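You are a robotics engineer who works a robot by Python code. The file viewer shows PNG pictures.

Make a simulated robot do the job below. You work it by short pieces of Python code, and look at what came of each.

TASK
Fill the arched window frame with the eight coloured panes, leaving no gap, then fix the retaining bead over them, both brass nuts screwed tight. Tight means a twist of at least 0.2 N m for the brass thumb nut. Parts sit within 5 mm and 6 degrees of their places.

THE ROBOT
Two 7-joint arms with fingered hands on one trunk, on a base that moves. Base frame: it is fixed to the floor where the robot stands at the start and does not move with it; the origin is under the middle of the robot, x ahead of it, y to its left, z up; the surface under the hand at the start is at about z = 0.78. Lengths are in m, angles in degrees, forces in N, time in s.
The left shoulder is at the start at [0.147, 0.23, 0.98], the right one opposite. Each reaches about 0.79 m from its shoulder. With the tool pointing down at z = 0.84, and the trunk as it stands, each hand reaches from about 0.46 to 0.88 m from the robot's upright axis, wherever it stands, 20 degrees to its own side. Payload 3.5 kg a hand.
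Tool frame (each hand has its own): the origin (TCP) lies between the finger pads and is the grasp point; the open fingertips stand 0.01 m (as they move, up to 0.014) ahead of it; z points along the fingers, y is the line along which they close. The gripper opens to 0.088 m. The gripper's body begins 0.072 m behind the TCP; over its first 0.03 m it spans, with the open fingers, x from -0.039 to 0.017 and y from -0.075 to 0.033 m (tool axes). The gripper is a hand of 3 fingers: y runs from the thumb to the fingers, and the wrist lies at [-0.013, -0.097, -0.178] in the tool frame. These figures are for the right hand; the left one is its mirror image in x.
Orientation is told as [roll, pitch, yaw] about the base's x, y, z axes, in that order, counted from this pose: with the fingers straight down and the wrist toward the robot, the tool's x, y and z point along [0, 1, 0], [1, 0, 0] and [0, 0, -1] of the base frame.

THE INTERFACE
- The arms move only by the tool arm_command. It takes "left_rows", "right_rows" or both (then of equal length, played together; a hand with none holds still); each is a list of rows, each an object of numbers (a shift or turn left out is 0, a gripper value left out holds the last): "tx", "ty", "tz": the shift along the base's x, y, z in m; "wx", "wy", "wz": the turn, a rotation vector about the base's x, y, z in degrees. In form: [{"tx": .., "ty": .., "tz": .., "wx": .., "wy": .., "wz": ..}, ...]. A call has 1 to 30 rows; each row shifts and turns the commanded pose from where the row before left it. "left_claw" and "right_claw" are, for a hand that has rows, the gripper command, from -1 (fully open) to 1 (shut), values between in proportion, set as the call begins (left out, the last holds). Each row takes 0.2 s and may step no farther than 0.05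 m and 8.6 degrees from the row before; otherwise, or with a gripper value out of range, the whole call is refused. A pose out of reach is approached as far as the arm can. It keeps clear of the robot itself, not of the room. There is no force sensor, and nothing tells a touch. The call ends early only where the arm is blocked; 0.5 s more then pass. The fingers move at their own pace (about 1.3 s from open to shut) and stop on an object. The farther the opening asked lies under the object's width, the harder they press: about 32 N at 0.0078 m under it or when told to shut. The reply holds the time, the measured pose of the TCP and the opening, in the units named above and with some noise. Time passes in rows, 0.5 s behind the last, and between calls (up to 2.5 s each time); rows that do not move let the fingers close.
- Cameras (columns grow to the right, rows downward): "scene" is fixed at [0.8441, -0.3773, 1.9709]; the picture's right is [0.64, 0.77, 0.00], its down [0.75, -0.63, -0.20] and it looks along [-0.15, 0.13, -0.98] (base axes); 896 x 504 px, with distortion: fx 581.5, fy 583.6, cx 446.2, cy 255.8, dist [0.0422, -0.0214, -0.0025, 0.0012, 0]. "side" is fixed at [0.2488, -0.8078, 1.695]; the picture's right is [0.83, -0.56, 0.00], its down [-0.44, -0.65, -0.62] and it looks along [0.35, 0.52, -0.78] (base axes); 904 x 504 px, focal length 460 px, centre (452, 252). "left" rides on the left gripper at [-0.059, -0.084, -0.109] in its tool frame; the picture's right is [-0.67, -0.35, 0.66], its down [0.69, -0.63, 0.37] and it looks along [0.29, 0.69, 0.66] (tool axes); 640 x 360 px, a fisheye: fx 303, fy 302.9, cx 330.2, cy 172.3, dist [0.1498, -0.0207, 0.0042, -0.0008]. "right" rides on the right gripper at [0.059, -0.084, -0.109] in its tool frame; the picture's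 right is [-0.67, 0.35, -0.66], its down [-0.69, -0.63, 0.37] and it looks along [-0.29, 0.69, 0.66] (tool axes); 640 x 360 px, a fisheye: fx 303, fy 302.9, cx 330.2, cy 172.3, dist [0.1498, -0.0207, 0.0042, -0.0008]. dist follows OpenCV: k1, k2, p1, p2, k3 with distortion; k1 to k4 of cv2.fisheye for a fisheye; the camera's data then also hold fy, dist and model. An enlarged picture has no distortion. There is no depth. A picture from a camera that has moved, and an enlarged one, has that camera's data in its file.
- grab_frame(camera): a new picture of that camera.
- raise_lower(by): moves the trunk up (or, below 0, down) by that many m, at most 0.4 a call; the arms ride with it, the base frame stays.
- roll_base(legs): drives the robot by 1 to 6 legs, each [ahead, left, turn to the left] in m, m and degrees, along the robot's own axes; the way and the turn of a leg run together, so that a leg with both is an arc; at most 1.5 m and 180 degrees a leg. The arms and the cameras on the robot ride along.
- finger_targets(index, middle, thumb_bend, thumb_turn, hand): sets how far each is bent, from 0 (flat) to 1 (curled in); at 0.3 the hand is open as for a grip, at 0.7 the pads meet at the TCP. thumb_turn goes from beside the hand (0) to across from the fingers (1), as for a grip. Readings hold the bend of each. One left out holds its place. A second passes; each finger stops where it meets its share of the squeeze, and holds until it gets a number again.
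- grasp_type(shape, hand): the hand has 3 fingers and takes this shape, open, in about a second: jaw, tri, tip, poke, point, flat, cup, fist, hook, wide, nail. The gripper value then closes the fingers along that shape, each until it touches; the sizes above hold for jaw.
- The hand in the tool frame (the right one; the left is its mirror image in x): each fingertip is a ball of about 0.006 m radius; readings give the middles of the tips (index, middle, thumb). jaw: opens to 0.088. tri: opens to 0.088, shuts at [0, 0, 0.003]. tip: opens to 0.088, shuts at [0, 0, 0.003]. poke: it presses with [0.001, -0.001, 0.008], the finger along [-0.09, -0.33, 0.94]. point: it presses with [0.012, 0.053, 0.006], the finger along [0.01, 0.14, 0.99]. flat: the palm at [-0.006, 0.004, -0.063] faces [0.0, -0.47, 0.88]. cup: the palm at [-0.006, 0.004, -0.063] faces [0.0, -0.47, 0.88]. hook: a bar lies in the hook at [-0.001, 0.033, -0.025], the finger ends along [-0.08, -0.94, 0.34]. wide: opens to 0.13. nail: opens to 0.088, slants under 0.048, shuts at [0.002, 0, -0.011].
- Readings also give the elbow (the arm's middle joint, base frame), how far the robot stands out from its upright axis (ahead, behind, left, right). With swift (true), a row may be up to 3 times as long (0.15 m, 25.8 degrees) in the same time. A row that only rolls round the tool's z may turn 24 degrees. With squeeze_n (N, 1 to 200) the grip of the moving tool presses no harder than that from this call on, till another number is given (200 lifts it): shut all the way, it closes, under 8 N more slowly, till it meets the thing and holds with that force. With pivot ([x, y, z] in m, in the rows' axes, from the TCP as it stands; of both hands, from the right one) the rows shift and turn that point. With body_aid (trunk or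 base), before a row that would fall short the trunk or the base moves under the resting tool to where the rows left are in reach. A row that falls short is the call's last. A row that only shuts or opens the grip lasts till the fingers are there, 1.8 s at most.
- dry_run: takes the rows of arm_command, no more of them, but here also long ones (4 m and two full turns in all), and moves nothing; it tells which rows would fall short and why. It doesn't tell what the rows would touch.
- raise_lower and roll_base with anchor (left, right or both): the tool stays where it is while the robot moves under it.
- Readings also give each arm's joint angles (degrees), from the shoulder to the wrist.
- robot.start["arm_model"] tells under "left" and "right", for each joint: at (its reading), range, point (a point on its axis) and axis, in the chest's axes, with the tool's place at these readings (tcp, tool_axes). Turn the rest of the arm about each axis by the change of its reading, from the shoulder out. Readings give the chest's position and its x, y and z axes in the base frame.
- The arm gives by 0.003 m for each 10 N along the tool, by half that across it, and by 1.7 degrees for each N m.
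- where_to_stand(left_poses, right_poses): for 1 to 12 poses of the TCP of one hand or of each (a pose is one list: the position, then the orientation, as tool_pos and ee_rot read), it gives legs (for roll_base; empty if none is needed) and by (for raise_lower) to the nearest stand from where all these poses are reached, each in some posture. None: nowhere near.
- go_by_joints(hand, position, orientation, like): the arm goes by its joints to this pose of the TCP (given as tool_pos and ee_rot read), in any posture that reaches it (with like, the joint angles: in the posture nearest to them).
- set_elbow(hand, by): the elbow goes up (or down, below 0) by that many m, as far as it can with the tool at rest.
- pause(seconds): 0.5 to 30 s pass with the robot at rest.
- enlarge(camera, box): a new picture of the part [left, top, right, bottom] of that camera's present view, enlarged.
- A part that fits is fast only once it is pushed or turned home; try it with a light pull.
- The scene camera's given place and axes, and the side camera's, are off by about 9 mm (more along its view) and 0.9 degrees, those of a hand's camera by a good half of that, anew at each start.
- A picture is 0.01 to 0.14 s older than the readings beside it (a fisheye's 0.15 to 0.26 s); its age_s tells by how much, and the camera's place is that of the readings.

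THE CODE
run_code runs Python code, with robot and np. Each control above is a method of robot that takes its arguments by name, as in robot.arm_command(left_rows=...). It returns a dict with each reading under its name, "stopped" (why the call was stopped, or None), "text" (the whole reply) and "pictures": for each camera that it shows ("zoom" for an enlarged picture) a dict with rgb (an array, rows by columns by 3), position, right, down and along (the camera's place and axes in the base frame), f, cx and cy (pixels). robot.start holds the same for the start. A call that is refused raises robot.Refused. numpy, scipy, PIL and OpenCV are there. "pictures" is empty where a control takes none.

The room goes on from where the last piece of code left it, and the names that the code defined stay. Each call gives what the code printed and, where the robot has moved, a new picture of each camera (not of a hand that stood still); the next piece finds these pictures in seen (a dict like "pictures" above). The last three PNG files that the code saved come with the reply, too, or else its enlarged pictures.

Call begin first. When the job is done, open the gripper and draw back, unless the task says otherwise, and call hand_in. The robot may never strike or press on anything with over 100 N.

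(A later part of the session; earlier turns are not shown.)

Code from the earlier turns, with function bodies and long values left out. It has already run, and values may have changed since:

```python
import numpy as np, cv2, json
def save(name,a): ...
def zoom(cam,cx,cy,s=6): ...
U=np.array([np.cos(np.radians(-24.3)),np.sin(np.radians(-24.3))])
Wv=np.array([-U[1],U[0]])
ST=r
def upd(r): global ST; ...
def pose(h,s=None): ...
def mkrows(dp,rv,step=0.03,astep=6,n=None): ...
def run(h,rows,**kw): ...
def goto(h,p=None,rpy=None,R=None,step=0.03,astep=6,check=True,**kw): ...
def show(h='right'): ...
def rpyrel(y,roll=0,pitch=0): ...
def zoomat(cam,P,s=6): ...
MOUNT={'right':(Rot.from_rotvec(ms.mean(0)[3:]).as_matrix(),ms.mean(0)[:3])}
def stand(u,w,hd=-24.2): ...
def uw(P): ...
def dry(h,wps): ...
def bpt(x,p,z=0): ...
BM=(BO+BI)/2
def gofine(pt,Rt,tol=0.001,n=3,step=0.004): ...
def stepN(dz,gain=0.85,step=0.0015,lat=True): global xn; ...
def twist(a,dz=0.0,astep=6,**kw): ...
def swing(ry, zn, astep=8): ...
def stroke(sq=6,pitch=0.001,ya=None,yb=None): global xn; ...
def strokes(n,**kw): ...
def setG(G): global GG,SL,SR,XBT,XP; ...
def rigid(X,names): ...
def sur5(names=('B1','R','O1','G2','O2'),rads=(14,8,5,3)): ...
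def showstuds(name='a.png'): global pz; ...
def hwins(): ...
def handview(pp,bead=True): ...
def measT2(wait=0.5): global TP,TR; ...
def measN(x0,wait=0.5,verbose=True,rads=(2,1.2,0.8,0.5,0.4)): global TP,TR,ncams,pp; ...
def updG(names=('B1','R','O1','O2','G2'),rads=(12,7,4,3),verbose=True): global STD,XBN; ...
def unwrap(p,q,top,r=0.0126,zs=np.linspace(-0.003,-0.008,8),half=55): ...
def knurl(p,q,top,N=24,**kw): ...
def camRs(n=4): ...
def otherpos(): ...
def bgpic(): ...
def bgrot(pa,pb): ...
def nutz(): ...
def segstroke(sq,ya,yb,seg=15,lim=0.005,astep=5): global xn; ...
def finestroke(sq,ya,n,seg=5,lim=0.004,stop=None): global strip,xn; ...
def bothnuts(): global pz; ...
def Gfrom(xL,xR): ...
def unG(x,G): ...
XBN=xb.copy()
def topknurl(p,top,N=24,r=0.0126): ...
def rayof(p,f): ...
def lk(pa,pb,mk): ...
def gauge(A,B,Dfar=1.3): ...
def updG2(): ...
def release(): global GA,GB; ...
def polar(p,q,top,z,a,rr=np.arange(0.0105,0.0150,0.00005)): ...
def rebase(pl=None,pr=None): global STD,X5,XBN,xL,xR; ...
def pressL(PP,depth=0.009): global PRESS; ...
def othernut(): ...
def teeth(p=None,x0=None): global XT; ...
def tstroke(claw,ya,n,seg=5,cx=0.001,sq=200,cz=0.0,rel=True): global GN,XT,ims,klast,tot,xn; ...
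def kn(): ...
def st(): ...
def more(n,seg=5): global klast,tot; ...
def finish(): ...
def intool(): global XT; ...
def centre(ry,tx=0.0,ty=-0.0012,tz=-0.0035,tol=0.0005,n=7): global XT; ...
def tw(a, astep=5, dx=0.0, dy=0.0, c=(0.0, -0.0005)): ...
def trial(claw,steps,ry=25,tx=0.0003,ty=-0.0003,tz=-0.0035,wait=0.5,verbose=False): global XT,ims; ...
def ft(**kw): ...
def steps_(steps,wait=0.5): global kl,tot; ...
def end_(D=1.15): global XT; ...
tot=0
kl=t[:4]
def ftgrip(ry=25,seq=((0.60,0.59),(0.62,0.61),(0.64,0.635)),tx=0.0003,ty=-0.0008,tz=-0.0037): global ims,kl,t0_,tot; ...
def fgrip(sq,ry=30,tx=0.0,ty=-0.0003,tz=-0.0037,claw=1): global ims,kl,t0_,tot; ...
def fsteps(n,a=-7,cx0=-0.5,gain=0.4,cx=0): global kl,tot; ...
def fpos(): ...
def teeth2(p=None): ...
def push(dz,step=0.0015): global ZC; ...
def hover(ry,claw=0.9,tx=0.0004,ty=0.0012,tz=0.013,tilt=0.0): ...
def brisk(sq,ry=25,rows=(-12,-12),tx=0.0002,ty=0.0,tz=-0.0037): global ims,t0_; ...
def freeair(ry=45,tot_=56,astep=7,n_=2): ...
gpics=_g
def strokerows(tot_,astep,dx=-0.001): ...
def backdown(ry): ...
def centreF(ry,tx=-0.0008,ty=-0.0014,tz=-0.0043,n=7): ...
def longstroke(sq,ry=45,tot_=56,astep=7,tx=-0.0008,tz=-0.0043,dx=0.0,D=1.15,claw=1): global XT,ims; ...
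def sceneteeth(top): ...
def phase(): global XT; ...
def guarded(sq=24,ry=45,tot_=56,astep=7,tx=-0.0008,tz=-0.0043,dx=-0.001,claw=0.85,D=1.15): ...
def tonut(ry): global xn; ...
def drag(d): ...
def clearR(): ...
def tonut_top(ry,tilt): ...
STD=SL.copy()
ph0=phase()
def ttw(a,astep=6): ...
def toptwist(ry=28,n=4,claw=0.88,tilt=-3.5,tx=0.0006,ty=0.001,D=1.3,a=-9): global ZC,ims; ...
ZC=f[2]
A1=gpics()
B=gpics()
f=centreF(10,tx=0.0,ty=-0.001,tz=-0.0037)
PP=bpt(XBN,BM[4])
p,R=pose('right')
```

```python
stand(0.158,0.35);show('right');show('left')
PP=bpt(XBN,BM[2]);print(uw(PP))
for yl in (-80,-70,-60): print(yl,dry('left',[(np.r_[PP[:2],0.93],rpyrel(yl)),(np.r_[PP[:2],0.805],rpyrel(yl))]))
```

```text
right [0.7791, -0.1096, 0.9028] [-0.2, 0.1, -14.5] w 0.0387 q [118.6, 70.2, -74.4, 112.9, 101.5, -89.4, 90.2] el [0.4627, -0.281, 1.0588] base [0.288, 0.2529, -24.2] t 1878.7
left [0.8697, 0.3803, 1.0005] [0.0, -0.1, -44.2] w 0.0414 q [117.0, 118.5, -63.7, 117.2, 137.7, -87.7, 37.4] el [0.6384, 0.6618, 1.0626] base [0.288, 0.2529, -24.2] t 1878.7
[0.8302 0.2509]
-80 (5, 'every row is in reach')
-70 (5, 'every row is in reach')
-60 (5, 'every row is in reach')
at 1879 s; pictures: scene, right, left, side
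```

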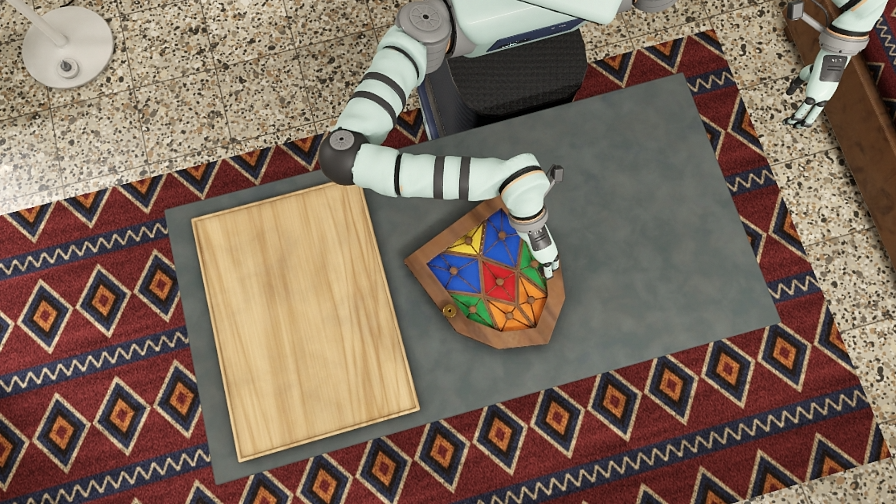

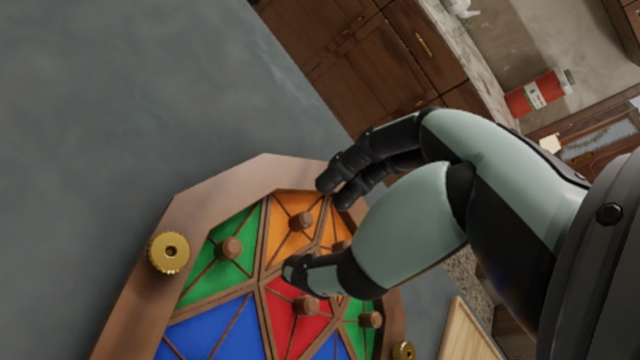

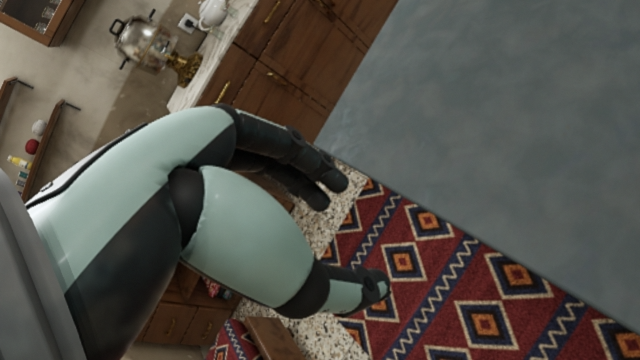

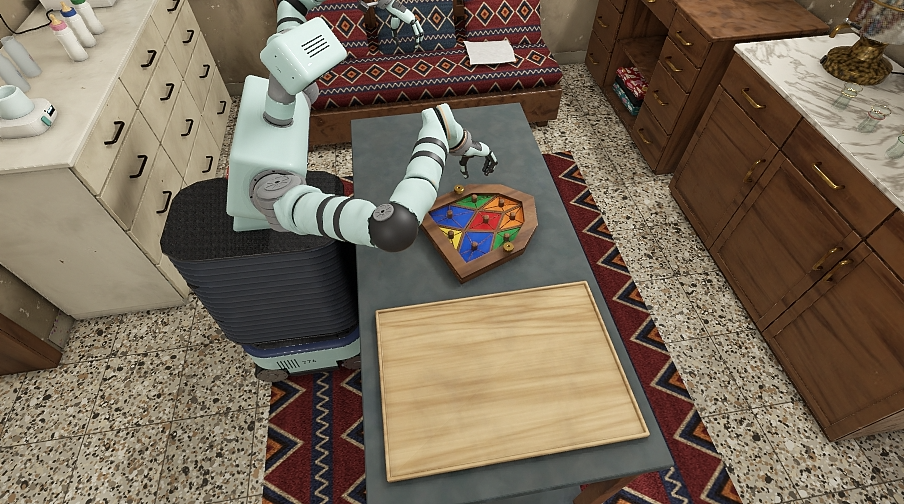

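```python
f=tonut(25);print(f*1000,phase())
f=centreF(45,tx=-0.0003,ty=-0.0012,tz=-0.004);XT=None;print(f*1000,intool()[:2],phase())
Pa=np.r_[PP[:2]+0.01*U[:2]+0.10*Wv[:2],0.90]
goto('left',Pa,rpyrel(-80),step=0.025,left_claw=0.7)
run('left',[dict(tx=0)]*2,left_claw=0.9,squeeze_n=200)
goto('left',np.r_[Pa[:2],0.84],rpyrel(-80),step=0.015)
goto('left',np.r_[PP[:2]+0.045*Wv[:2],0.836],rpyrel(-80),step=0.01)
upd(robot.pause(seconds=0.5));show('left');show('right')
save('a.png',zoomat('scene',np.r_[STD[:2]+0.04*U[:2],0.9],3)['rgb'])
save('b.png',zoomat('side',np.r_[STD[:2]+0.04*U[:2],0.9],4)['rgb'])
```

```text
[-0.2929 -0.8888 -3.7692] (np.float64(0.27), np.float64(14.27), 0.097)
no nut
no nut
[-0.0282 -1.305  -3.7159] (array([-0.0001,  0.0009, -0.0037]), array([ 0.    , -0.0013, -0.0037])) (np.float64(14.77), np.float64(14.27), 0.08)
left [0.8766, -0.0731, 0.8338] [-0.3, 0.2, -104.0] w 0.0032 q [110.1, 30.4, -64.7, 56.4, 126.8, -78.1, -11.5] el [0.8014, 0.2869, 0.9741] base [0.2881, 0.2529, -24.2] t 1907.3
right [0.7585, -0.0639, 0.8215] [-0.4, 0.2, 21.0] w 0.0396 q [102.6, 70.2, -69.5, 118.3, 95.4, -66.7, 50.5] el [0.453, -0.2944, 1.0007] base [0.2881, 0.2529, -24.2] t 1907.3
at 1907 s; pictures: scene, right, left, side, a.png, b.png
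```

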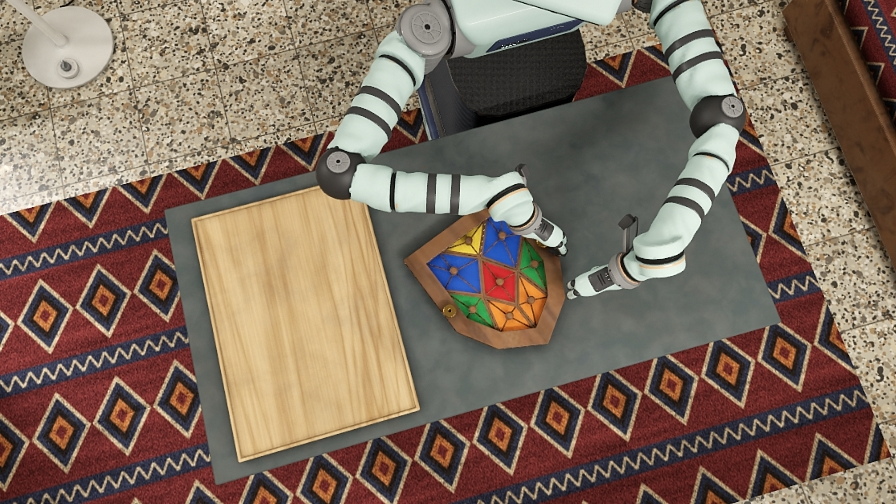

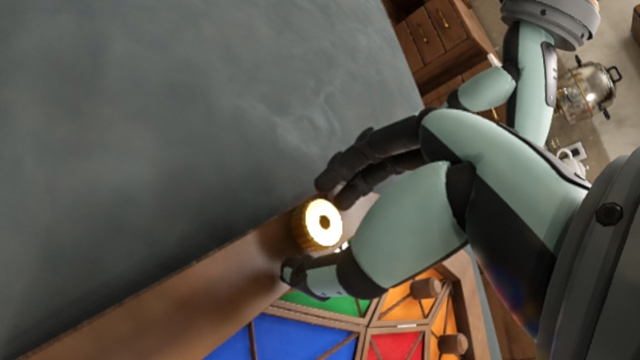

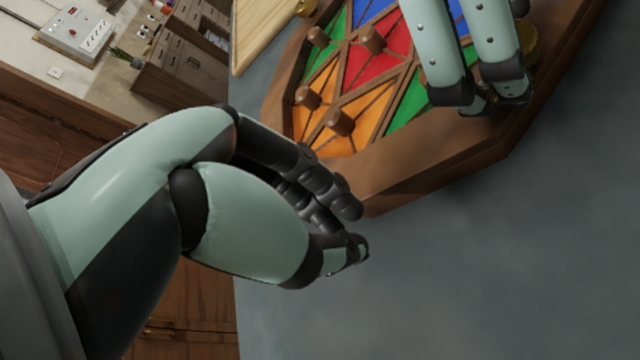

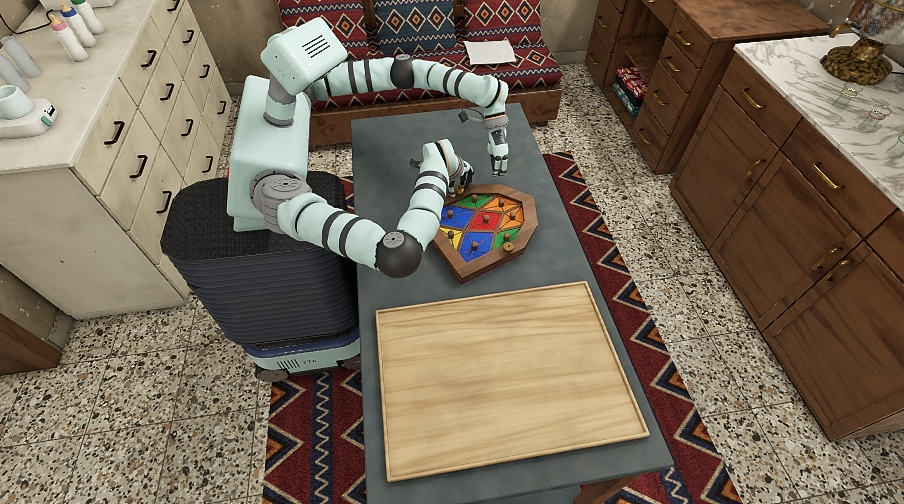

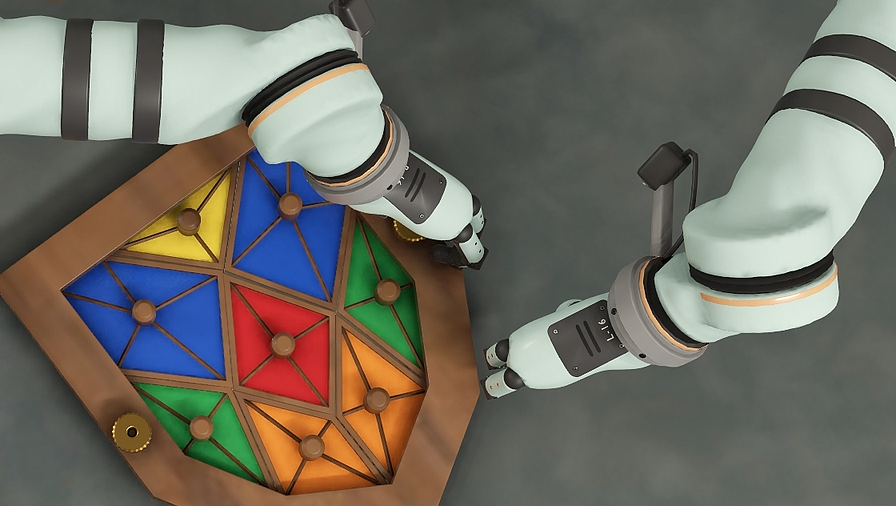

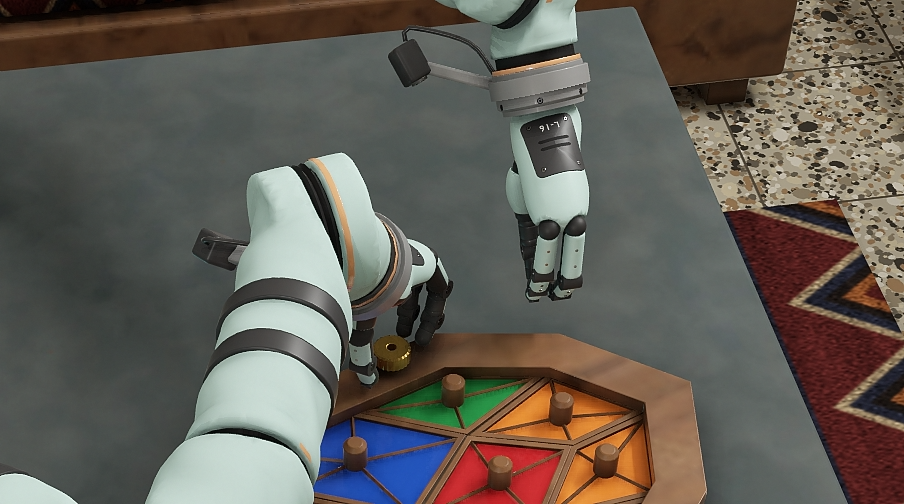

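```python
goto('left',np.r_[PP[:2],0.835],rpyrel(-80),step=0.01)
pressL(PP,0.0085)
_lk=lk
def lk(pa,pb,mk):
    if mk[20,130] and mk[340,600] and not mk[500,300]:
        # far window: leave out the grey and mint left hand
        h=cv2.cvtColor(pa['rgb'],cv2.COLOR_RGB2HSV);rb=((h[...,0]<25)|(h[...,0]>170))&(h[...,1]>50)
        bad=cv2.morphologyEx((~rb).astype(np.uint8),cv2.MORPH_OPEN,np.ones((15,15)))
        mk=mk.copy();mk[cv2.dilate(bad,np.ones((31,31)))>0]=0
    return _lk(pa,pb,mk)
def fsteps(n,a=-7,cx0=-0.3,gain=0.4,cx=0,lim=3.8):
    global tot,kl
    for i in range(n):
        dx=float(np.clip((cx-cx0)*gain,-1.2,1.2))/1000
        tw(a,7,dx=dx);upd(robot.pause(seconds=0.5));k=kn();tot+=(k[0]-kl[0]+11)%15-11;kl=k
        m=k[3];cam=MOUNT['right'][1]*1000;m2=cam+(m-cam)*(-3.5-cam[2])/(m[2]-cam[2]);cx=m2[0]
        print('  step',a,round(dx*1000,1),'nut',tot,k[:3],np.round(m2[:2],1),*st())
        if abs(cx)>lim or k[2]<0.04 or ST['right_fingertips'][2][0]>0.0035 or ST['right_gripper_width']<0.011: print('stop');break
    return cx
cx=fgrip(18,ry=30,tx=0.0001,ty=0.0,tz=-0.004,claw=0.85)
if abs(cx)<2.5: cx=fsteps(5,cx=cx)
end_(1.3);print(phase())
```

```text
start 0.8222
  asked 0.8202 is 0.8191 gives -1.1 mm [[-8, 8, 2], [7, 9, 3], [1, -9, 4]]
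  asked 0.8182 is 0.818 gives -0.2 mm [[-8, 8, 2], [7, 9, 3], [1, -9, 4]]
  asked 0.8162 is 0.8178 gives 1.6 mm [[-8, 8, 2], [7, 9, 3], [0, -9, 2]]
  asked 0.8142 is 0.8176 gives 3.4 mm [[-8, 8, 2], [8, 8, 3], [0, -9, 2]]
  asked 0.8122 is 0.8179 gives 5.7 mm [[-6, 8, 4], [7, 9, 3], [0, -9, 3]]
  asked 0.8102 is 0.8175 gives 7.3 mm [[-7, 8, 2], [8, 8, 4], [0, -8, 2]]
  asked 0.8082 is 0.8174 gives 9.2 mm [[-7, 8, 2], [7, 8, 2], [0, -8, 2]]
  nut in tool [ 0.8  1.2 -2.9] by frame [ 0.3 -0.9 -2.9] (2.0, 1.0, 0.097)
  nut in tool [ 0.3  0.8 -3.4] by frame [-0.2 -1.5 -3.4] (2.0, 1.0, 0.096)
closed (3.5, 4.75, 0.058) [-0.6  2.1] [[9, 13, 2], [-8, 14, 4], [2, -16, 2]] 0.017
  step -7 -0.1 nut -2.25 (1.25, 10.0, 0.083) [-1.5  0.8] [[8, 11, 3], [-8, 14, 4], [-2, -16, 2]] 0.0162
  step -7 -0.5 nut -1.75 (1.75, 1.5, 0.086) [-0.2  1.1] [[8, 12, 3], [-8, 14, 4], [-2, -16, 2]] 0.0158
  step -7 0.0 nut -2.25 (1.25, 2.0, 0.091) [-0.7  1. ] [[8, 12, 3], [-8, 14, 4], [-4, -15, 2]] 0.0153
  step -7 -0.1 nut -6.75 (11.75, 12.25, 0.086) [-1.3  1.1] [[7, 12, 4], [-8, 14, 4], [-2, -15, 2]] 0.0159
no nut
  step -7 -0.4 nut -3.25 (0.25, 14.0, 0.026) [-1.3  1.1] [[8, 6, 3], [-7, 11, 4], [12, 1, -3]] 0.0078
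stop
gauge (array([-0.391,  0.302,  0.027]), array([-1.57, -3.45,  0.4 ]), 49, 83, 0.012) torque -0.02 teeth before/after (2.0, 1.0) (12.5, 12.0) other nut [ 0.1 -1.7]
(np.float64(14.77), np.float64(13.02), 0.028)
at 1934 s; pictures: scene, right, left, side, a.png
```

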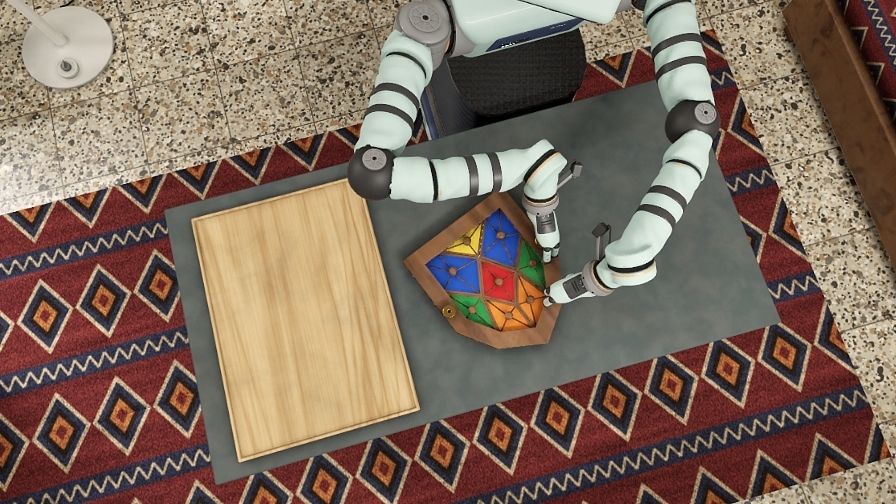

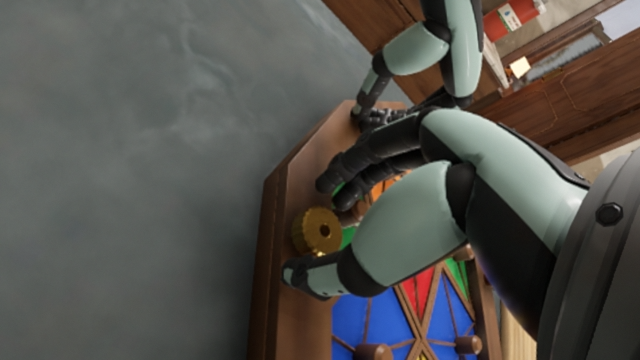

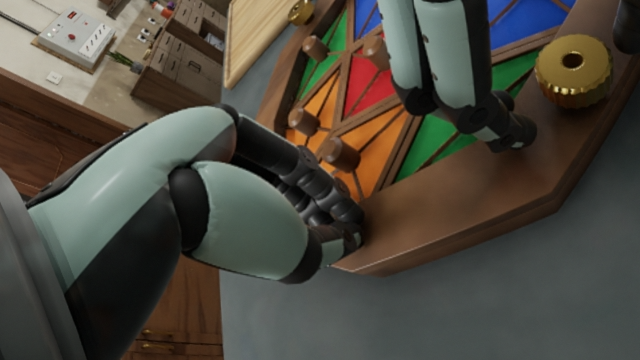

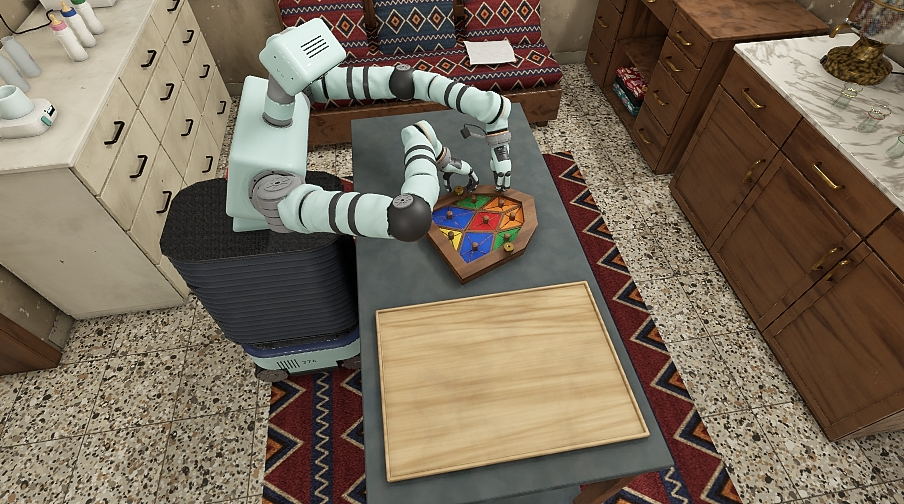

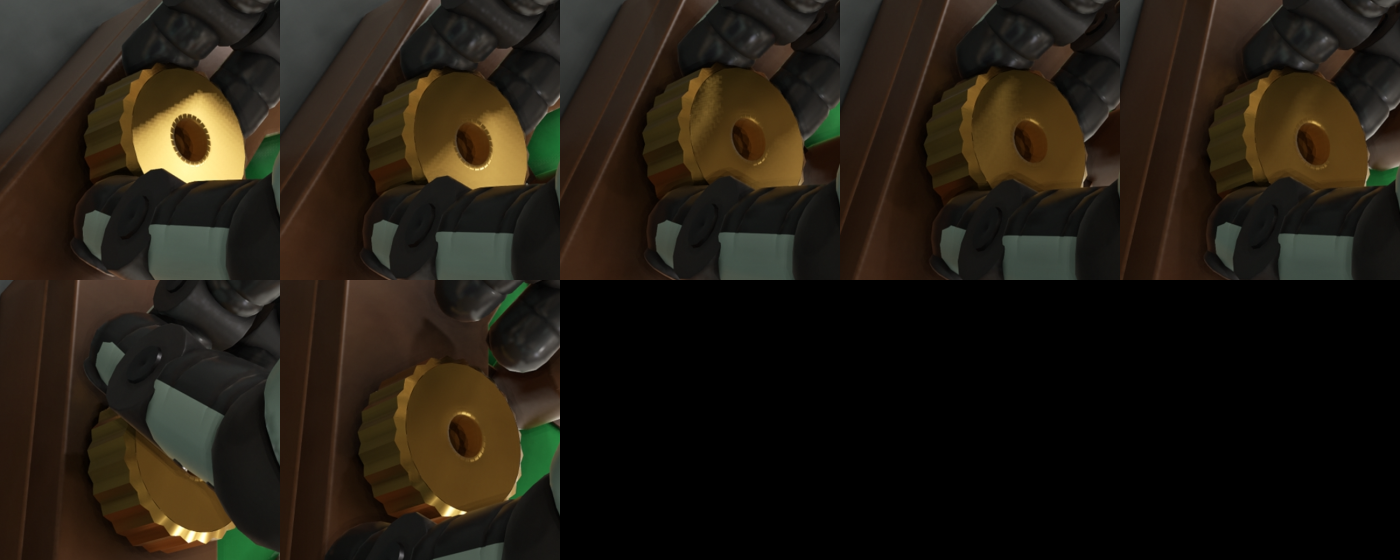

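```python
show('right'); show('left')
```

```text
right [0.7601, -0.0658, 0.822] [-0.3, -0.1, -29.0] w 0.0405 q [116.6, 60.6, -82.7, 121.3, 93.4, -100.4, 126.3] el [0.5049, -0.2606, 1.0338] base [0.2881, 0.2529, -24.2] t 1934.3
left [0.8572, -0.1128, 0.8163] [0.3, -0.4, -104.1] w 0.0036 q [111.8, 22.1, -67.0, 47.5, 126.0, -74.3, -14.8] el [0.779, 0.2431, 0.9682] base [0.2881, 0.2529, -24.2] t 1934.3
at 1934 s; pictures: none, as the robot has not moved
```

```python
print(othernut()); print(phase(), GG)
a=robot.grab_frame(camera='scene')['pictures']['scene']['rgb'];b=robot.grab_frame(camera='right')['pictures']['right']['rgb']
save('a.png',a);save('b.png',b)
```

```text
[ 0.1 -1.7]
(np.float64(10.52), np.float64(10.02), 0.093) [0.0009 0.0044 1.7333]
at 1934 s; pictures: a.png, b.png
```

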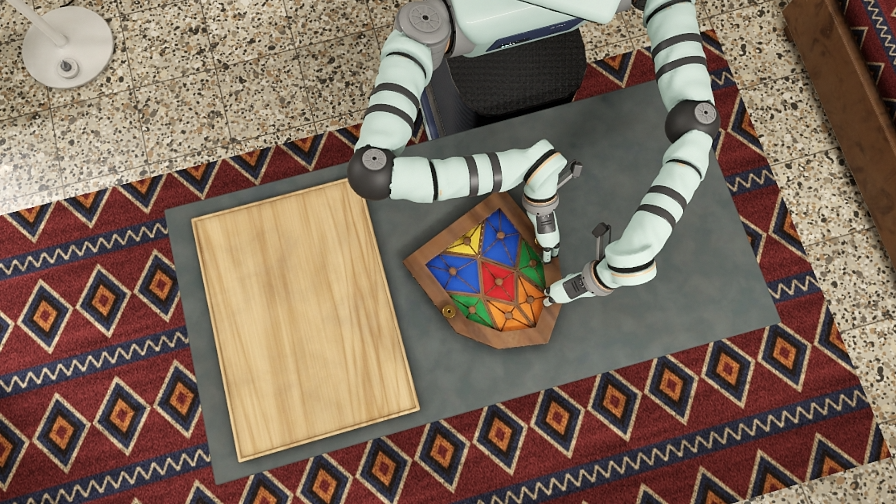

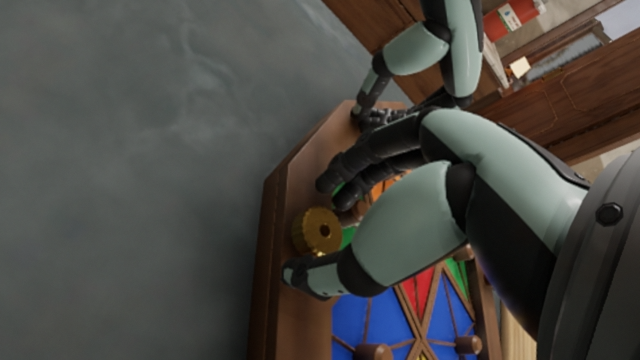

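```python
XT=None
m,f,t=intool();print(np.round(m*1000,1),np.round(f*1000,1),t[:3])
Gold=GG.copy()
try:
    G=updG(names=('B1','R','O2','G2'))
except Exception as e:
    print('ERR',e)
XT=None
m,f,t=intool();print(np.round(m*1000,1),np.round(f*1000,1),t[:3]);print(othernut(),phase())
```

```text
[-0.6 -1.9 -4.1] [-0.4 -2.9 -4.1] (12.25, 11.75, 0.093)
G [-0.29  3.2   2.37] stud moved [-2.55 -1.37] res 0.01
[-1.  -1.6 -3.7] [-0.8 -4.  -3.7] (12.5, 11.5, 0.093)
[ 0.1 -0.1] (np.float64(9.88), np.float64(9.13), 0.093)
at 1935 s; pictures: scene, side, 5516_zoom.png, 5517_zoom.png, 5518_zoom.png
```

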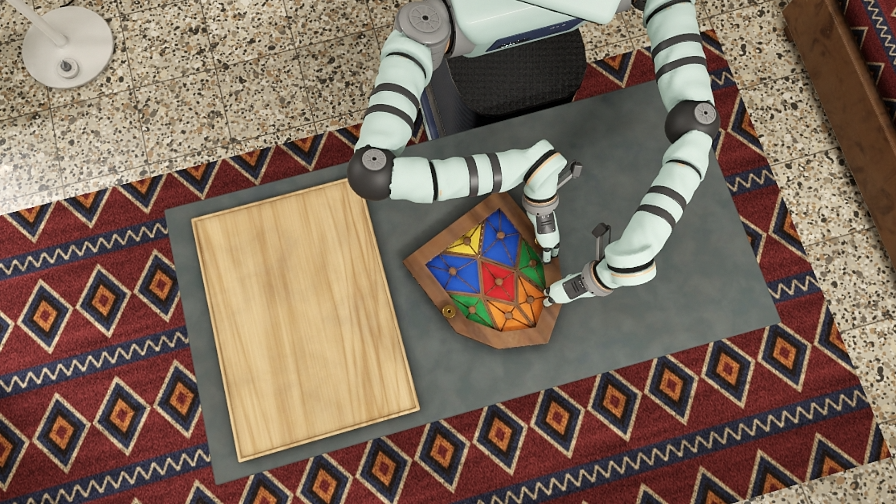

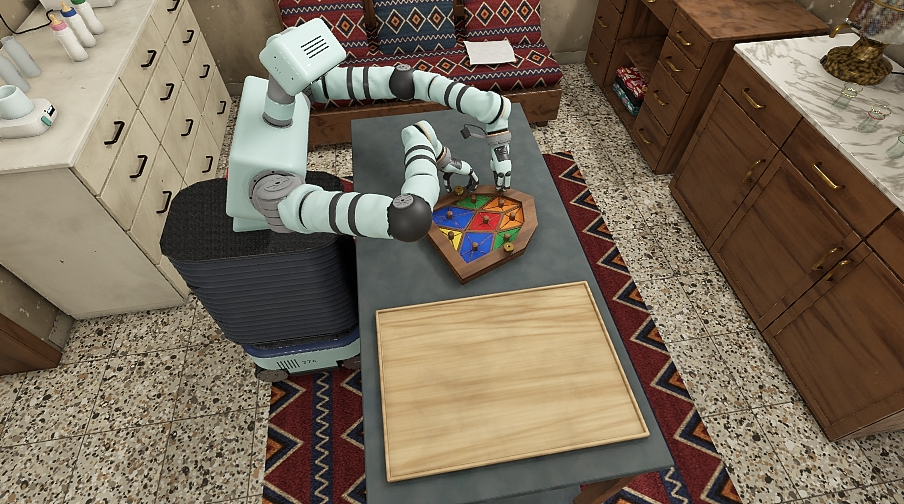

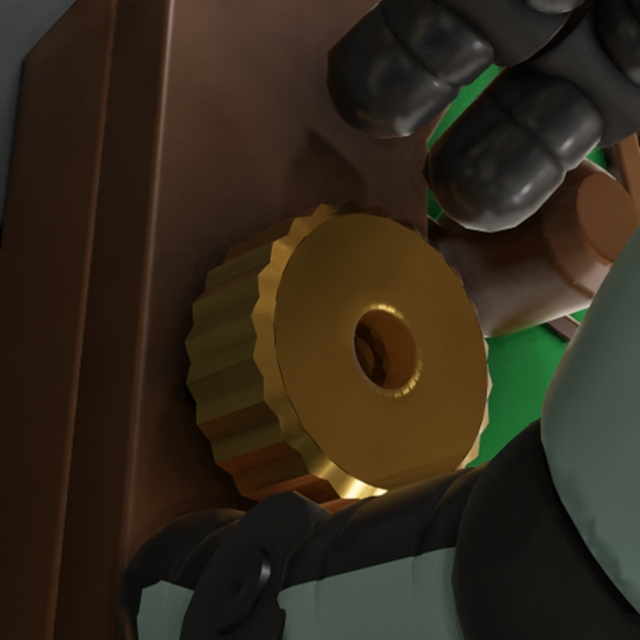

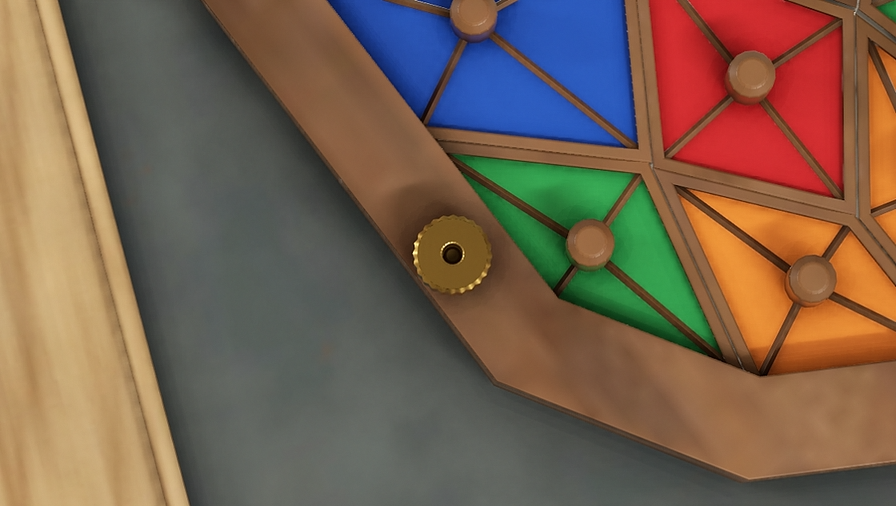

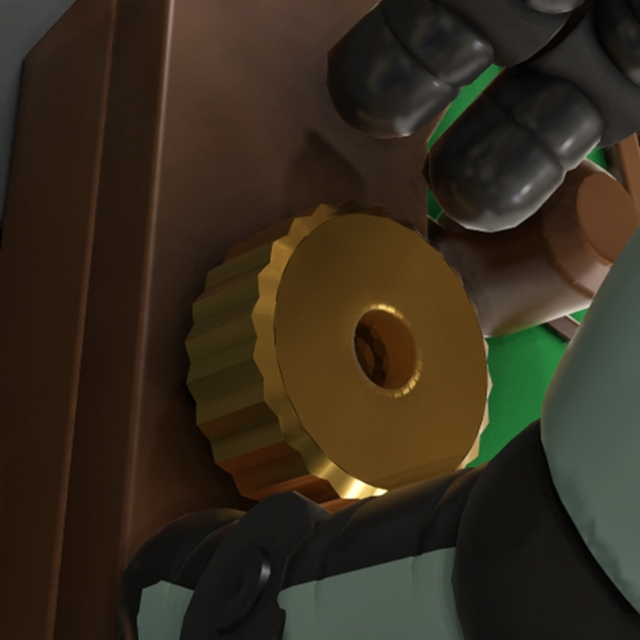

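```python
cx=fgrip(20,ry=30,tx=0.0003,ty=-0.0002,tz=-0.004,claw=0.85)
cx=fsteps(3,cx=cx,cx0=0.5)
```

```text
nut in tool [ 0.1  0.4 -4. ] by frame [-0.4 -1.7 -4. ] (12.5, 12.0, 0.096)
closed (12.0, 11.25, 0.083) [-0.8  1.9] [[7, 13, 3], [-7, 13, 3], [1, -15, 2]] 0.0175
  step -7 -0.5 nut -0.5 (11.5, 11.75, 0.085) [-1.3  2. ] [[7, 13, 2], [-6, 14, 2], [-1, -15, 2]] 0.0166
  step -7 -0.7 nut -0.25 (11.75, 11.0, 0.087) [-1.9  2.6] [[8, 12, 4], [-8, 15, 4], [-2, -15, 2]] 0.0167
  step -7 -1.0 nut -0.5 (11.5, 11.25, 0.089) [-0.5  2.8] [[9, 14, 4], [-9, 14, 3], [-2, -15, 2]] 0.0165
at 1945 s; pictures: scene, right, side, 5540_zoom.png, 5543_zoom.png, 5546_zoom.png
```

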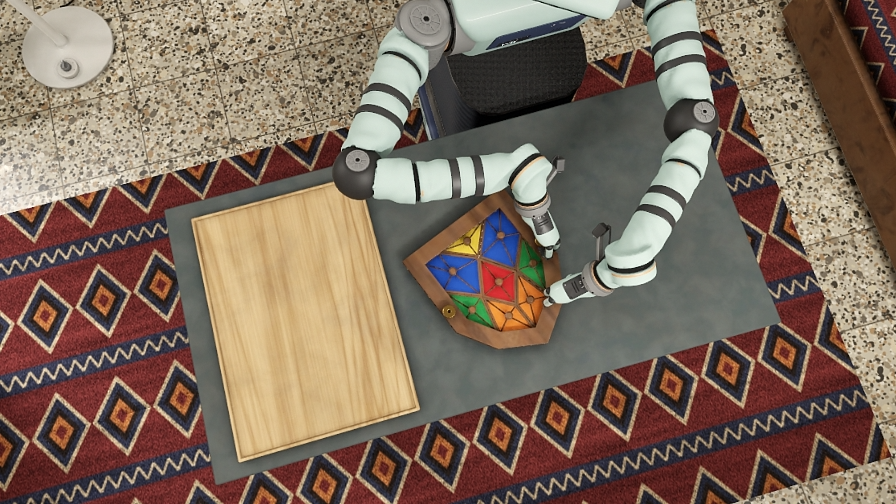

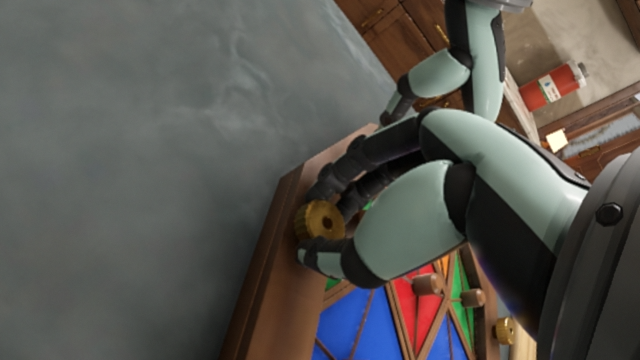

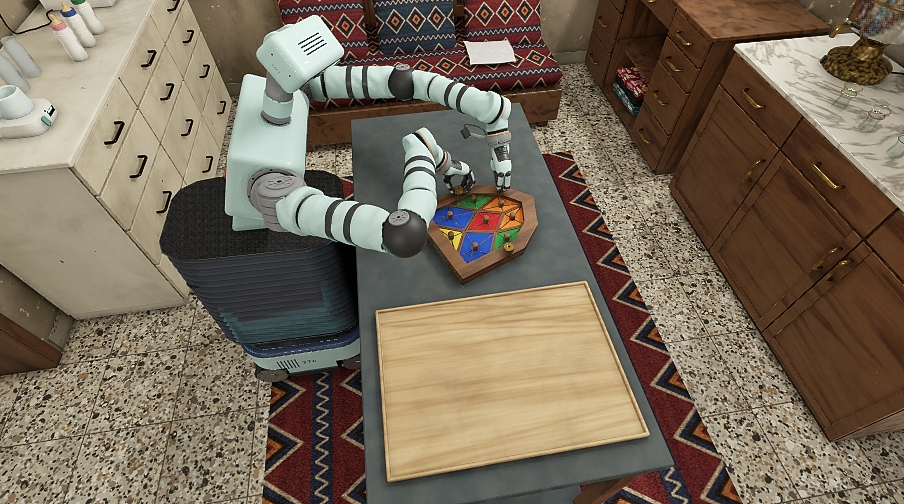

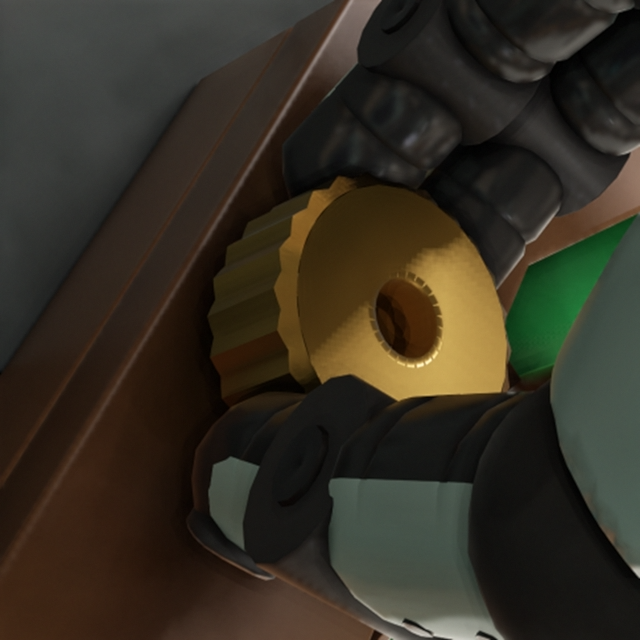

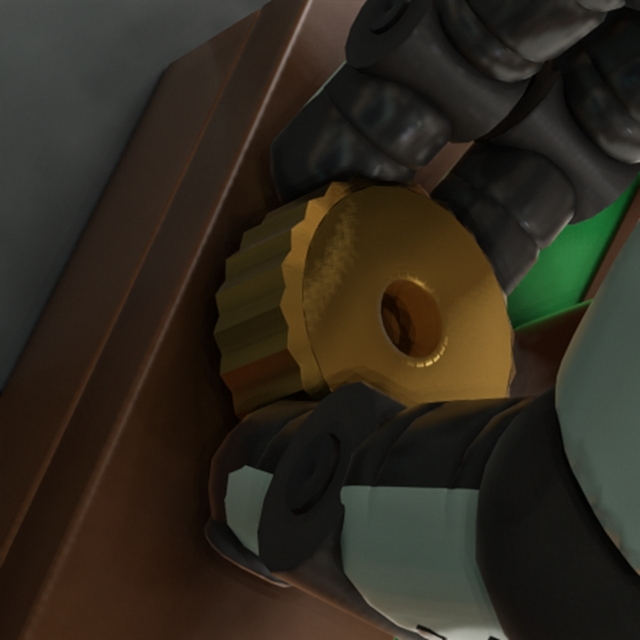

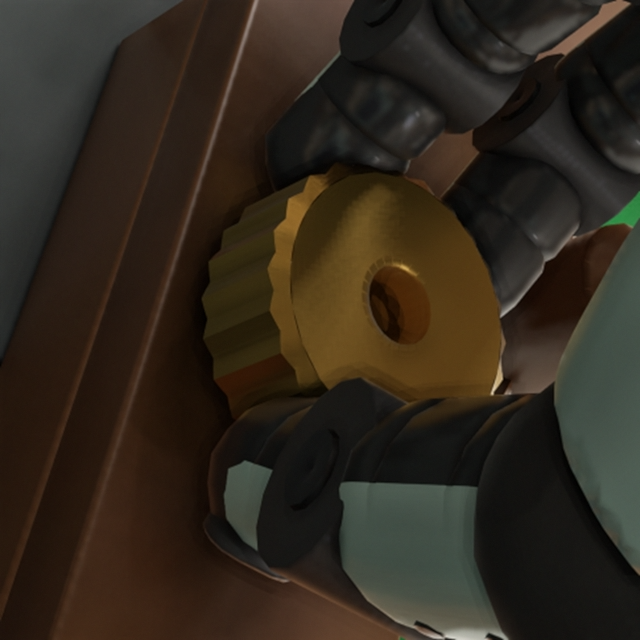

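```python
cx=fsteps(1,cx=cx,cx0=0.5)
g=end_(1.3);print(phase())
```

```text
step -7 -0.4 nut -0.25 (11.75, 11.0, 0.092) [0.1 2.5] [[9, 13, 3], [-10, 14, 3], [-2, -15, 1]] 0.016
gauge (array([-0.115,  0.063, -0.442]), array([-2.8 , -0.56, -0.27]), 48, 130, 0.007) torque 0.26 teeth before/after (12.5, 12.0) (12.0, 10.5) other nut [ 0.1 -0.2]
(np.float64(9.38), np.float64(8.13), 0.095)
at 1948 s; pictures: scene, right, side, a.png
```

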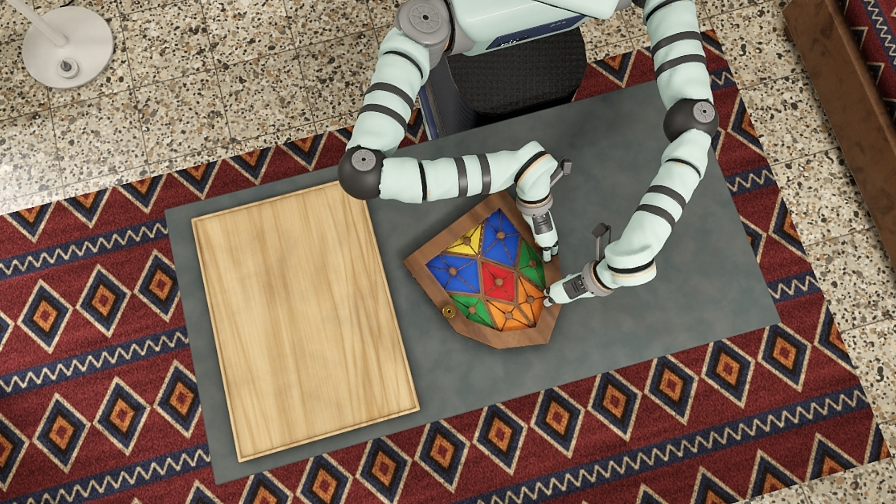

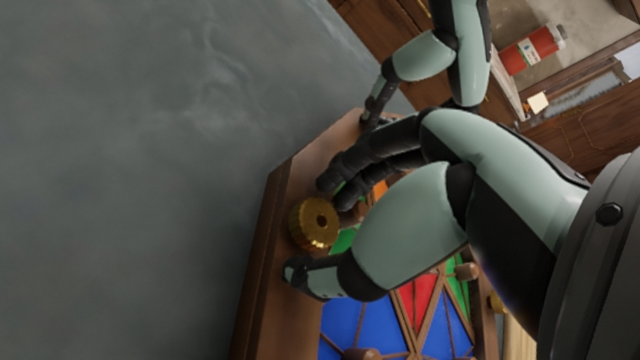

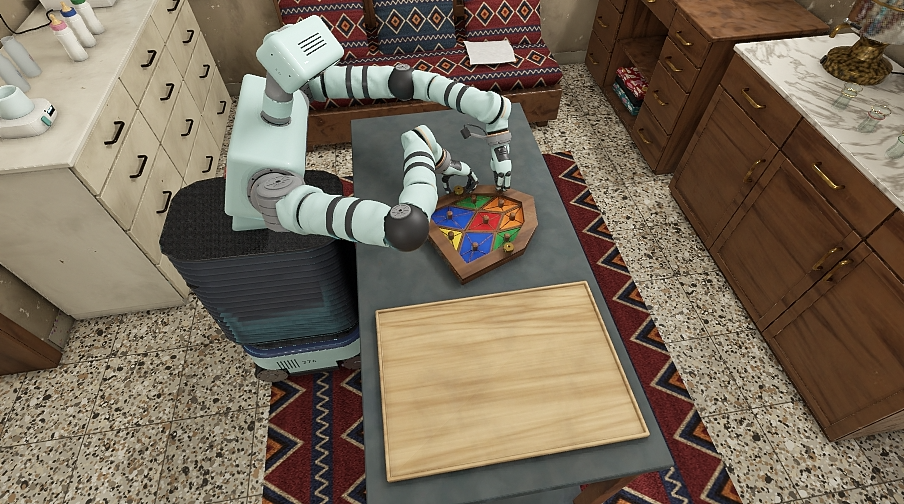

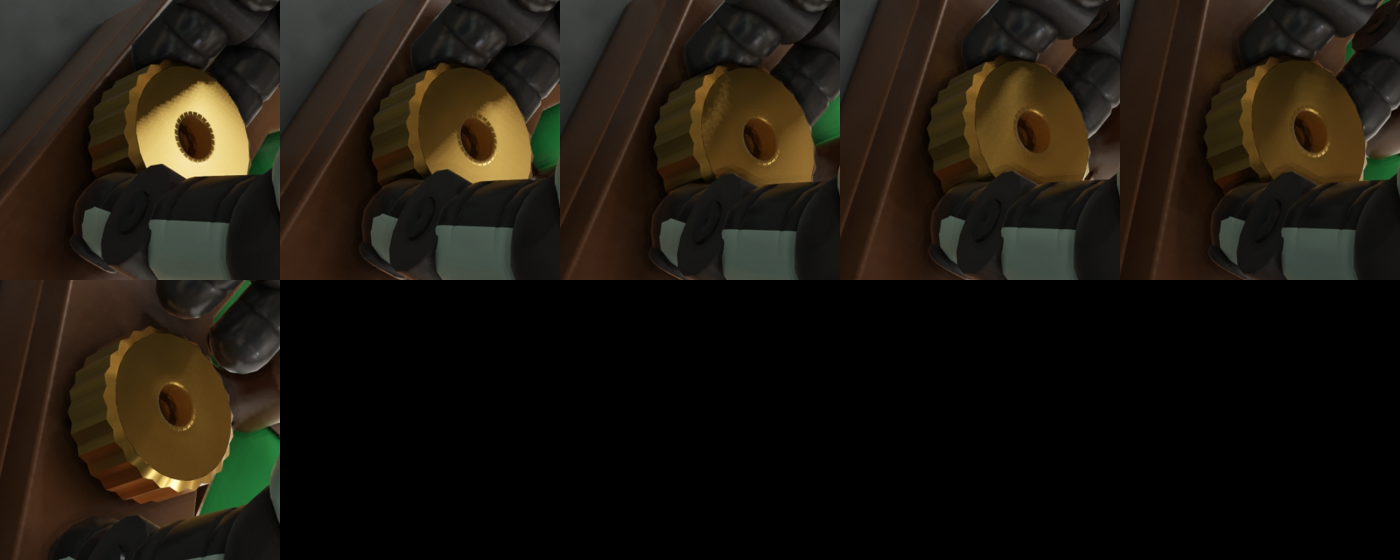

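```python
cx=fgrip(24,ry=30,tx=0.0006,ty=-0.0002,tz=-0.004,claw=0.85)
cx=fsteps(2,cx=cx,cx0=0.0)
```

```text
nut in tool [ 0.3  0.4 -2.4] by frame [-0.3 -1.8 -2.4] (12.25, 10.75, 0.096)
  nut in tool [ 0.3  0.4 -2.4] by frame [-0.2 -1.8 -2.4] (12.25, 10.75, 0.097)
no nut
  nut in tool [ 0.2 -0.1 -4.7] by frame [-0.8 -2.6 -4.7] (1.0, 3.25, 0.058)
  nut in tool [ 0.7 -0.1 -3.4] by frame [ 0.3 -2.5 -3.4] (12.0, 10.75, 0.096)
closed (11.5, 11.75, 0.082) [0.2 0.3] [[8, 12, 4], [-8, 12, 3], [1, -16, 2]] 0.0155
  step -7 0.1 nut -0.5 (11.0, 14.25, 0.083) [-1.3  0.6] [[8, 11, 3], [-8, 12, 3], [-1, -16, 2]] 0.0147
  step -7 -0.5 nut 0.25 (11.75, 11.0, 0.089) [-1.1  0.4] [[8, 9, 3], [-8, 14, 3], [-3, -16, 2]] 0.0142
at 1958 s; pictures: scene, right, side, 5600_zoom.png, 5603_zoom.png, 5606_zoom.png
```

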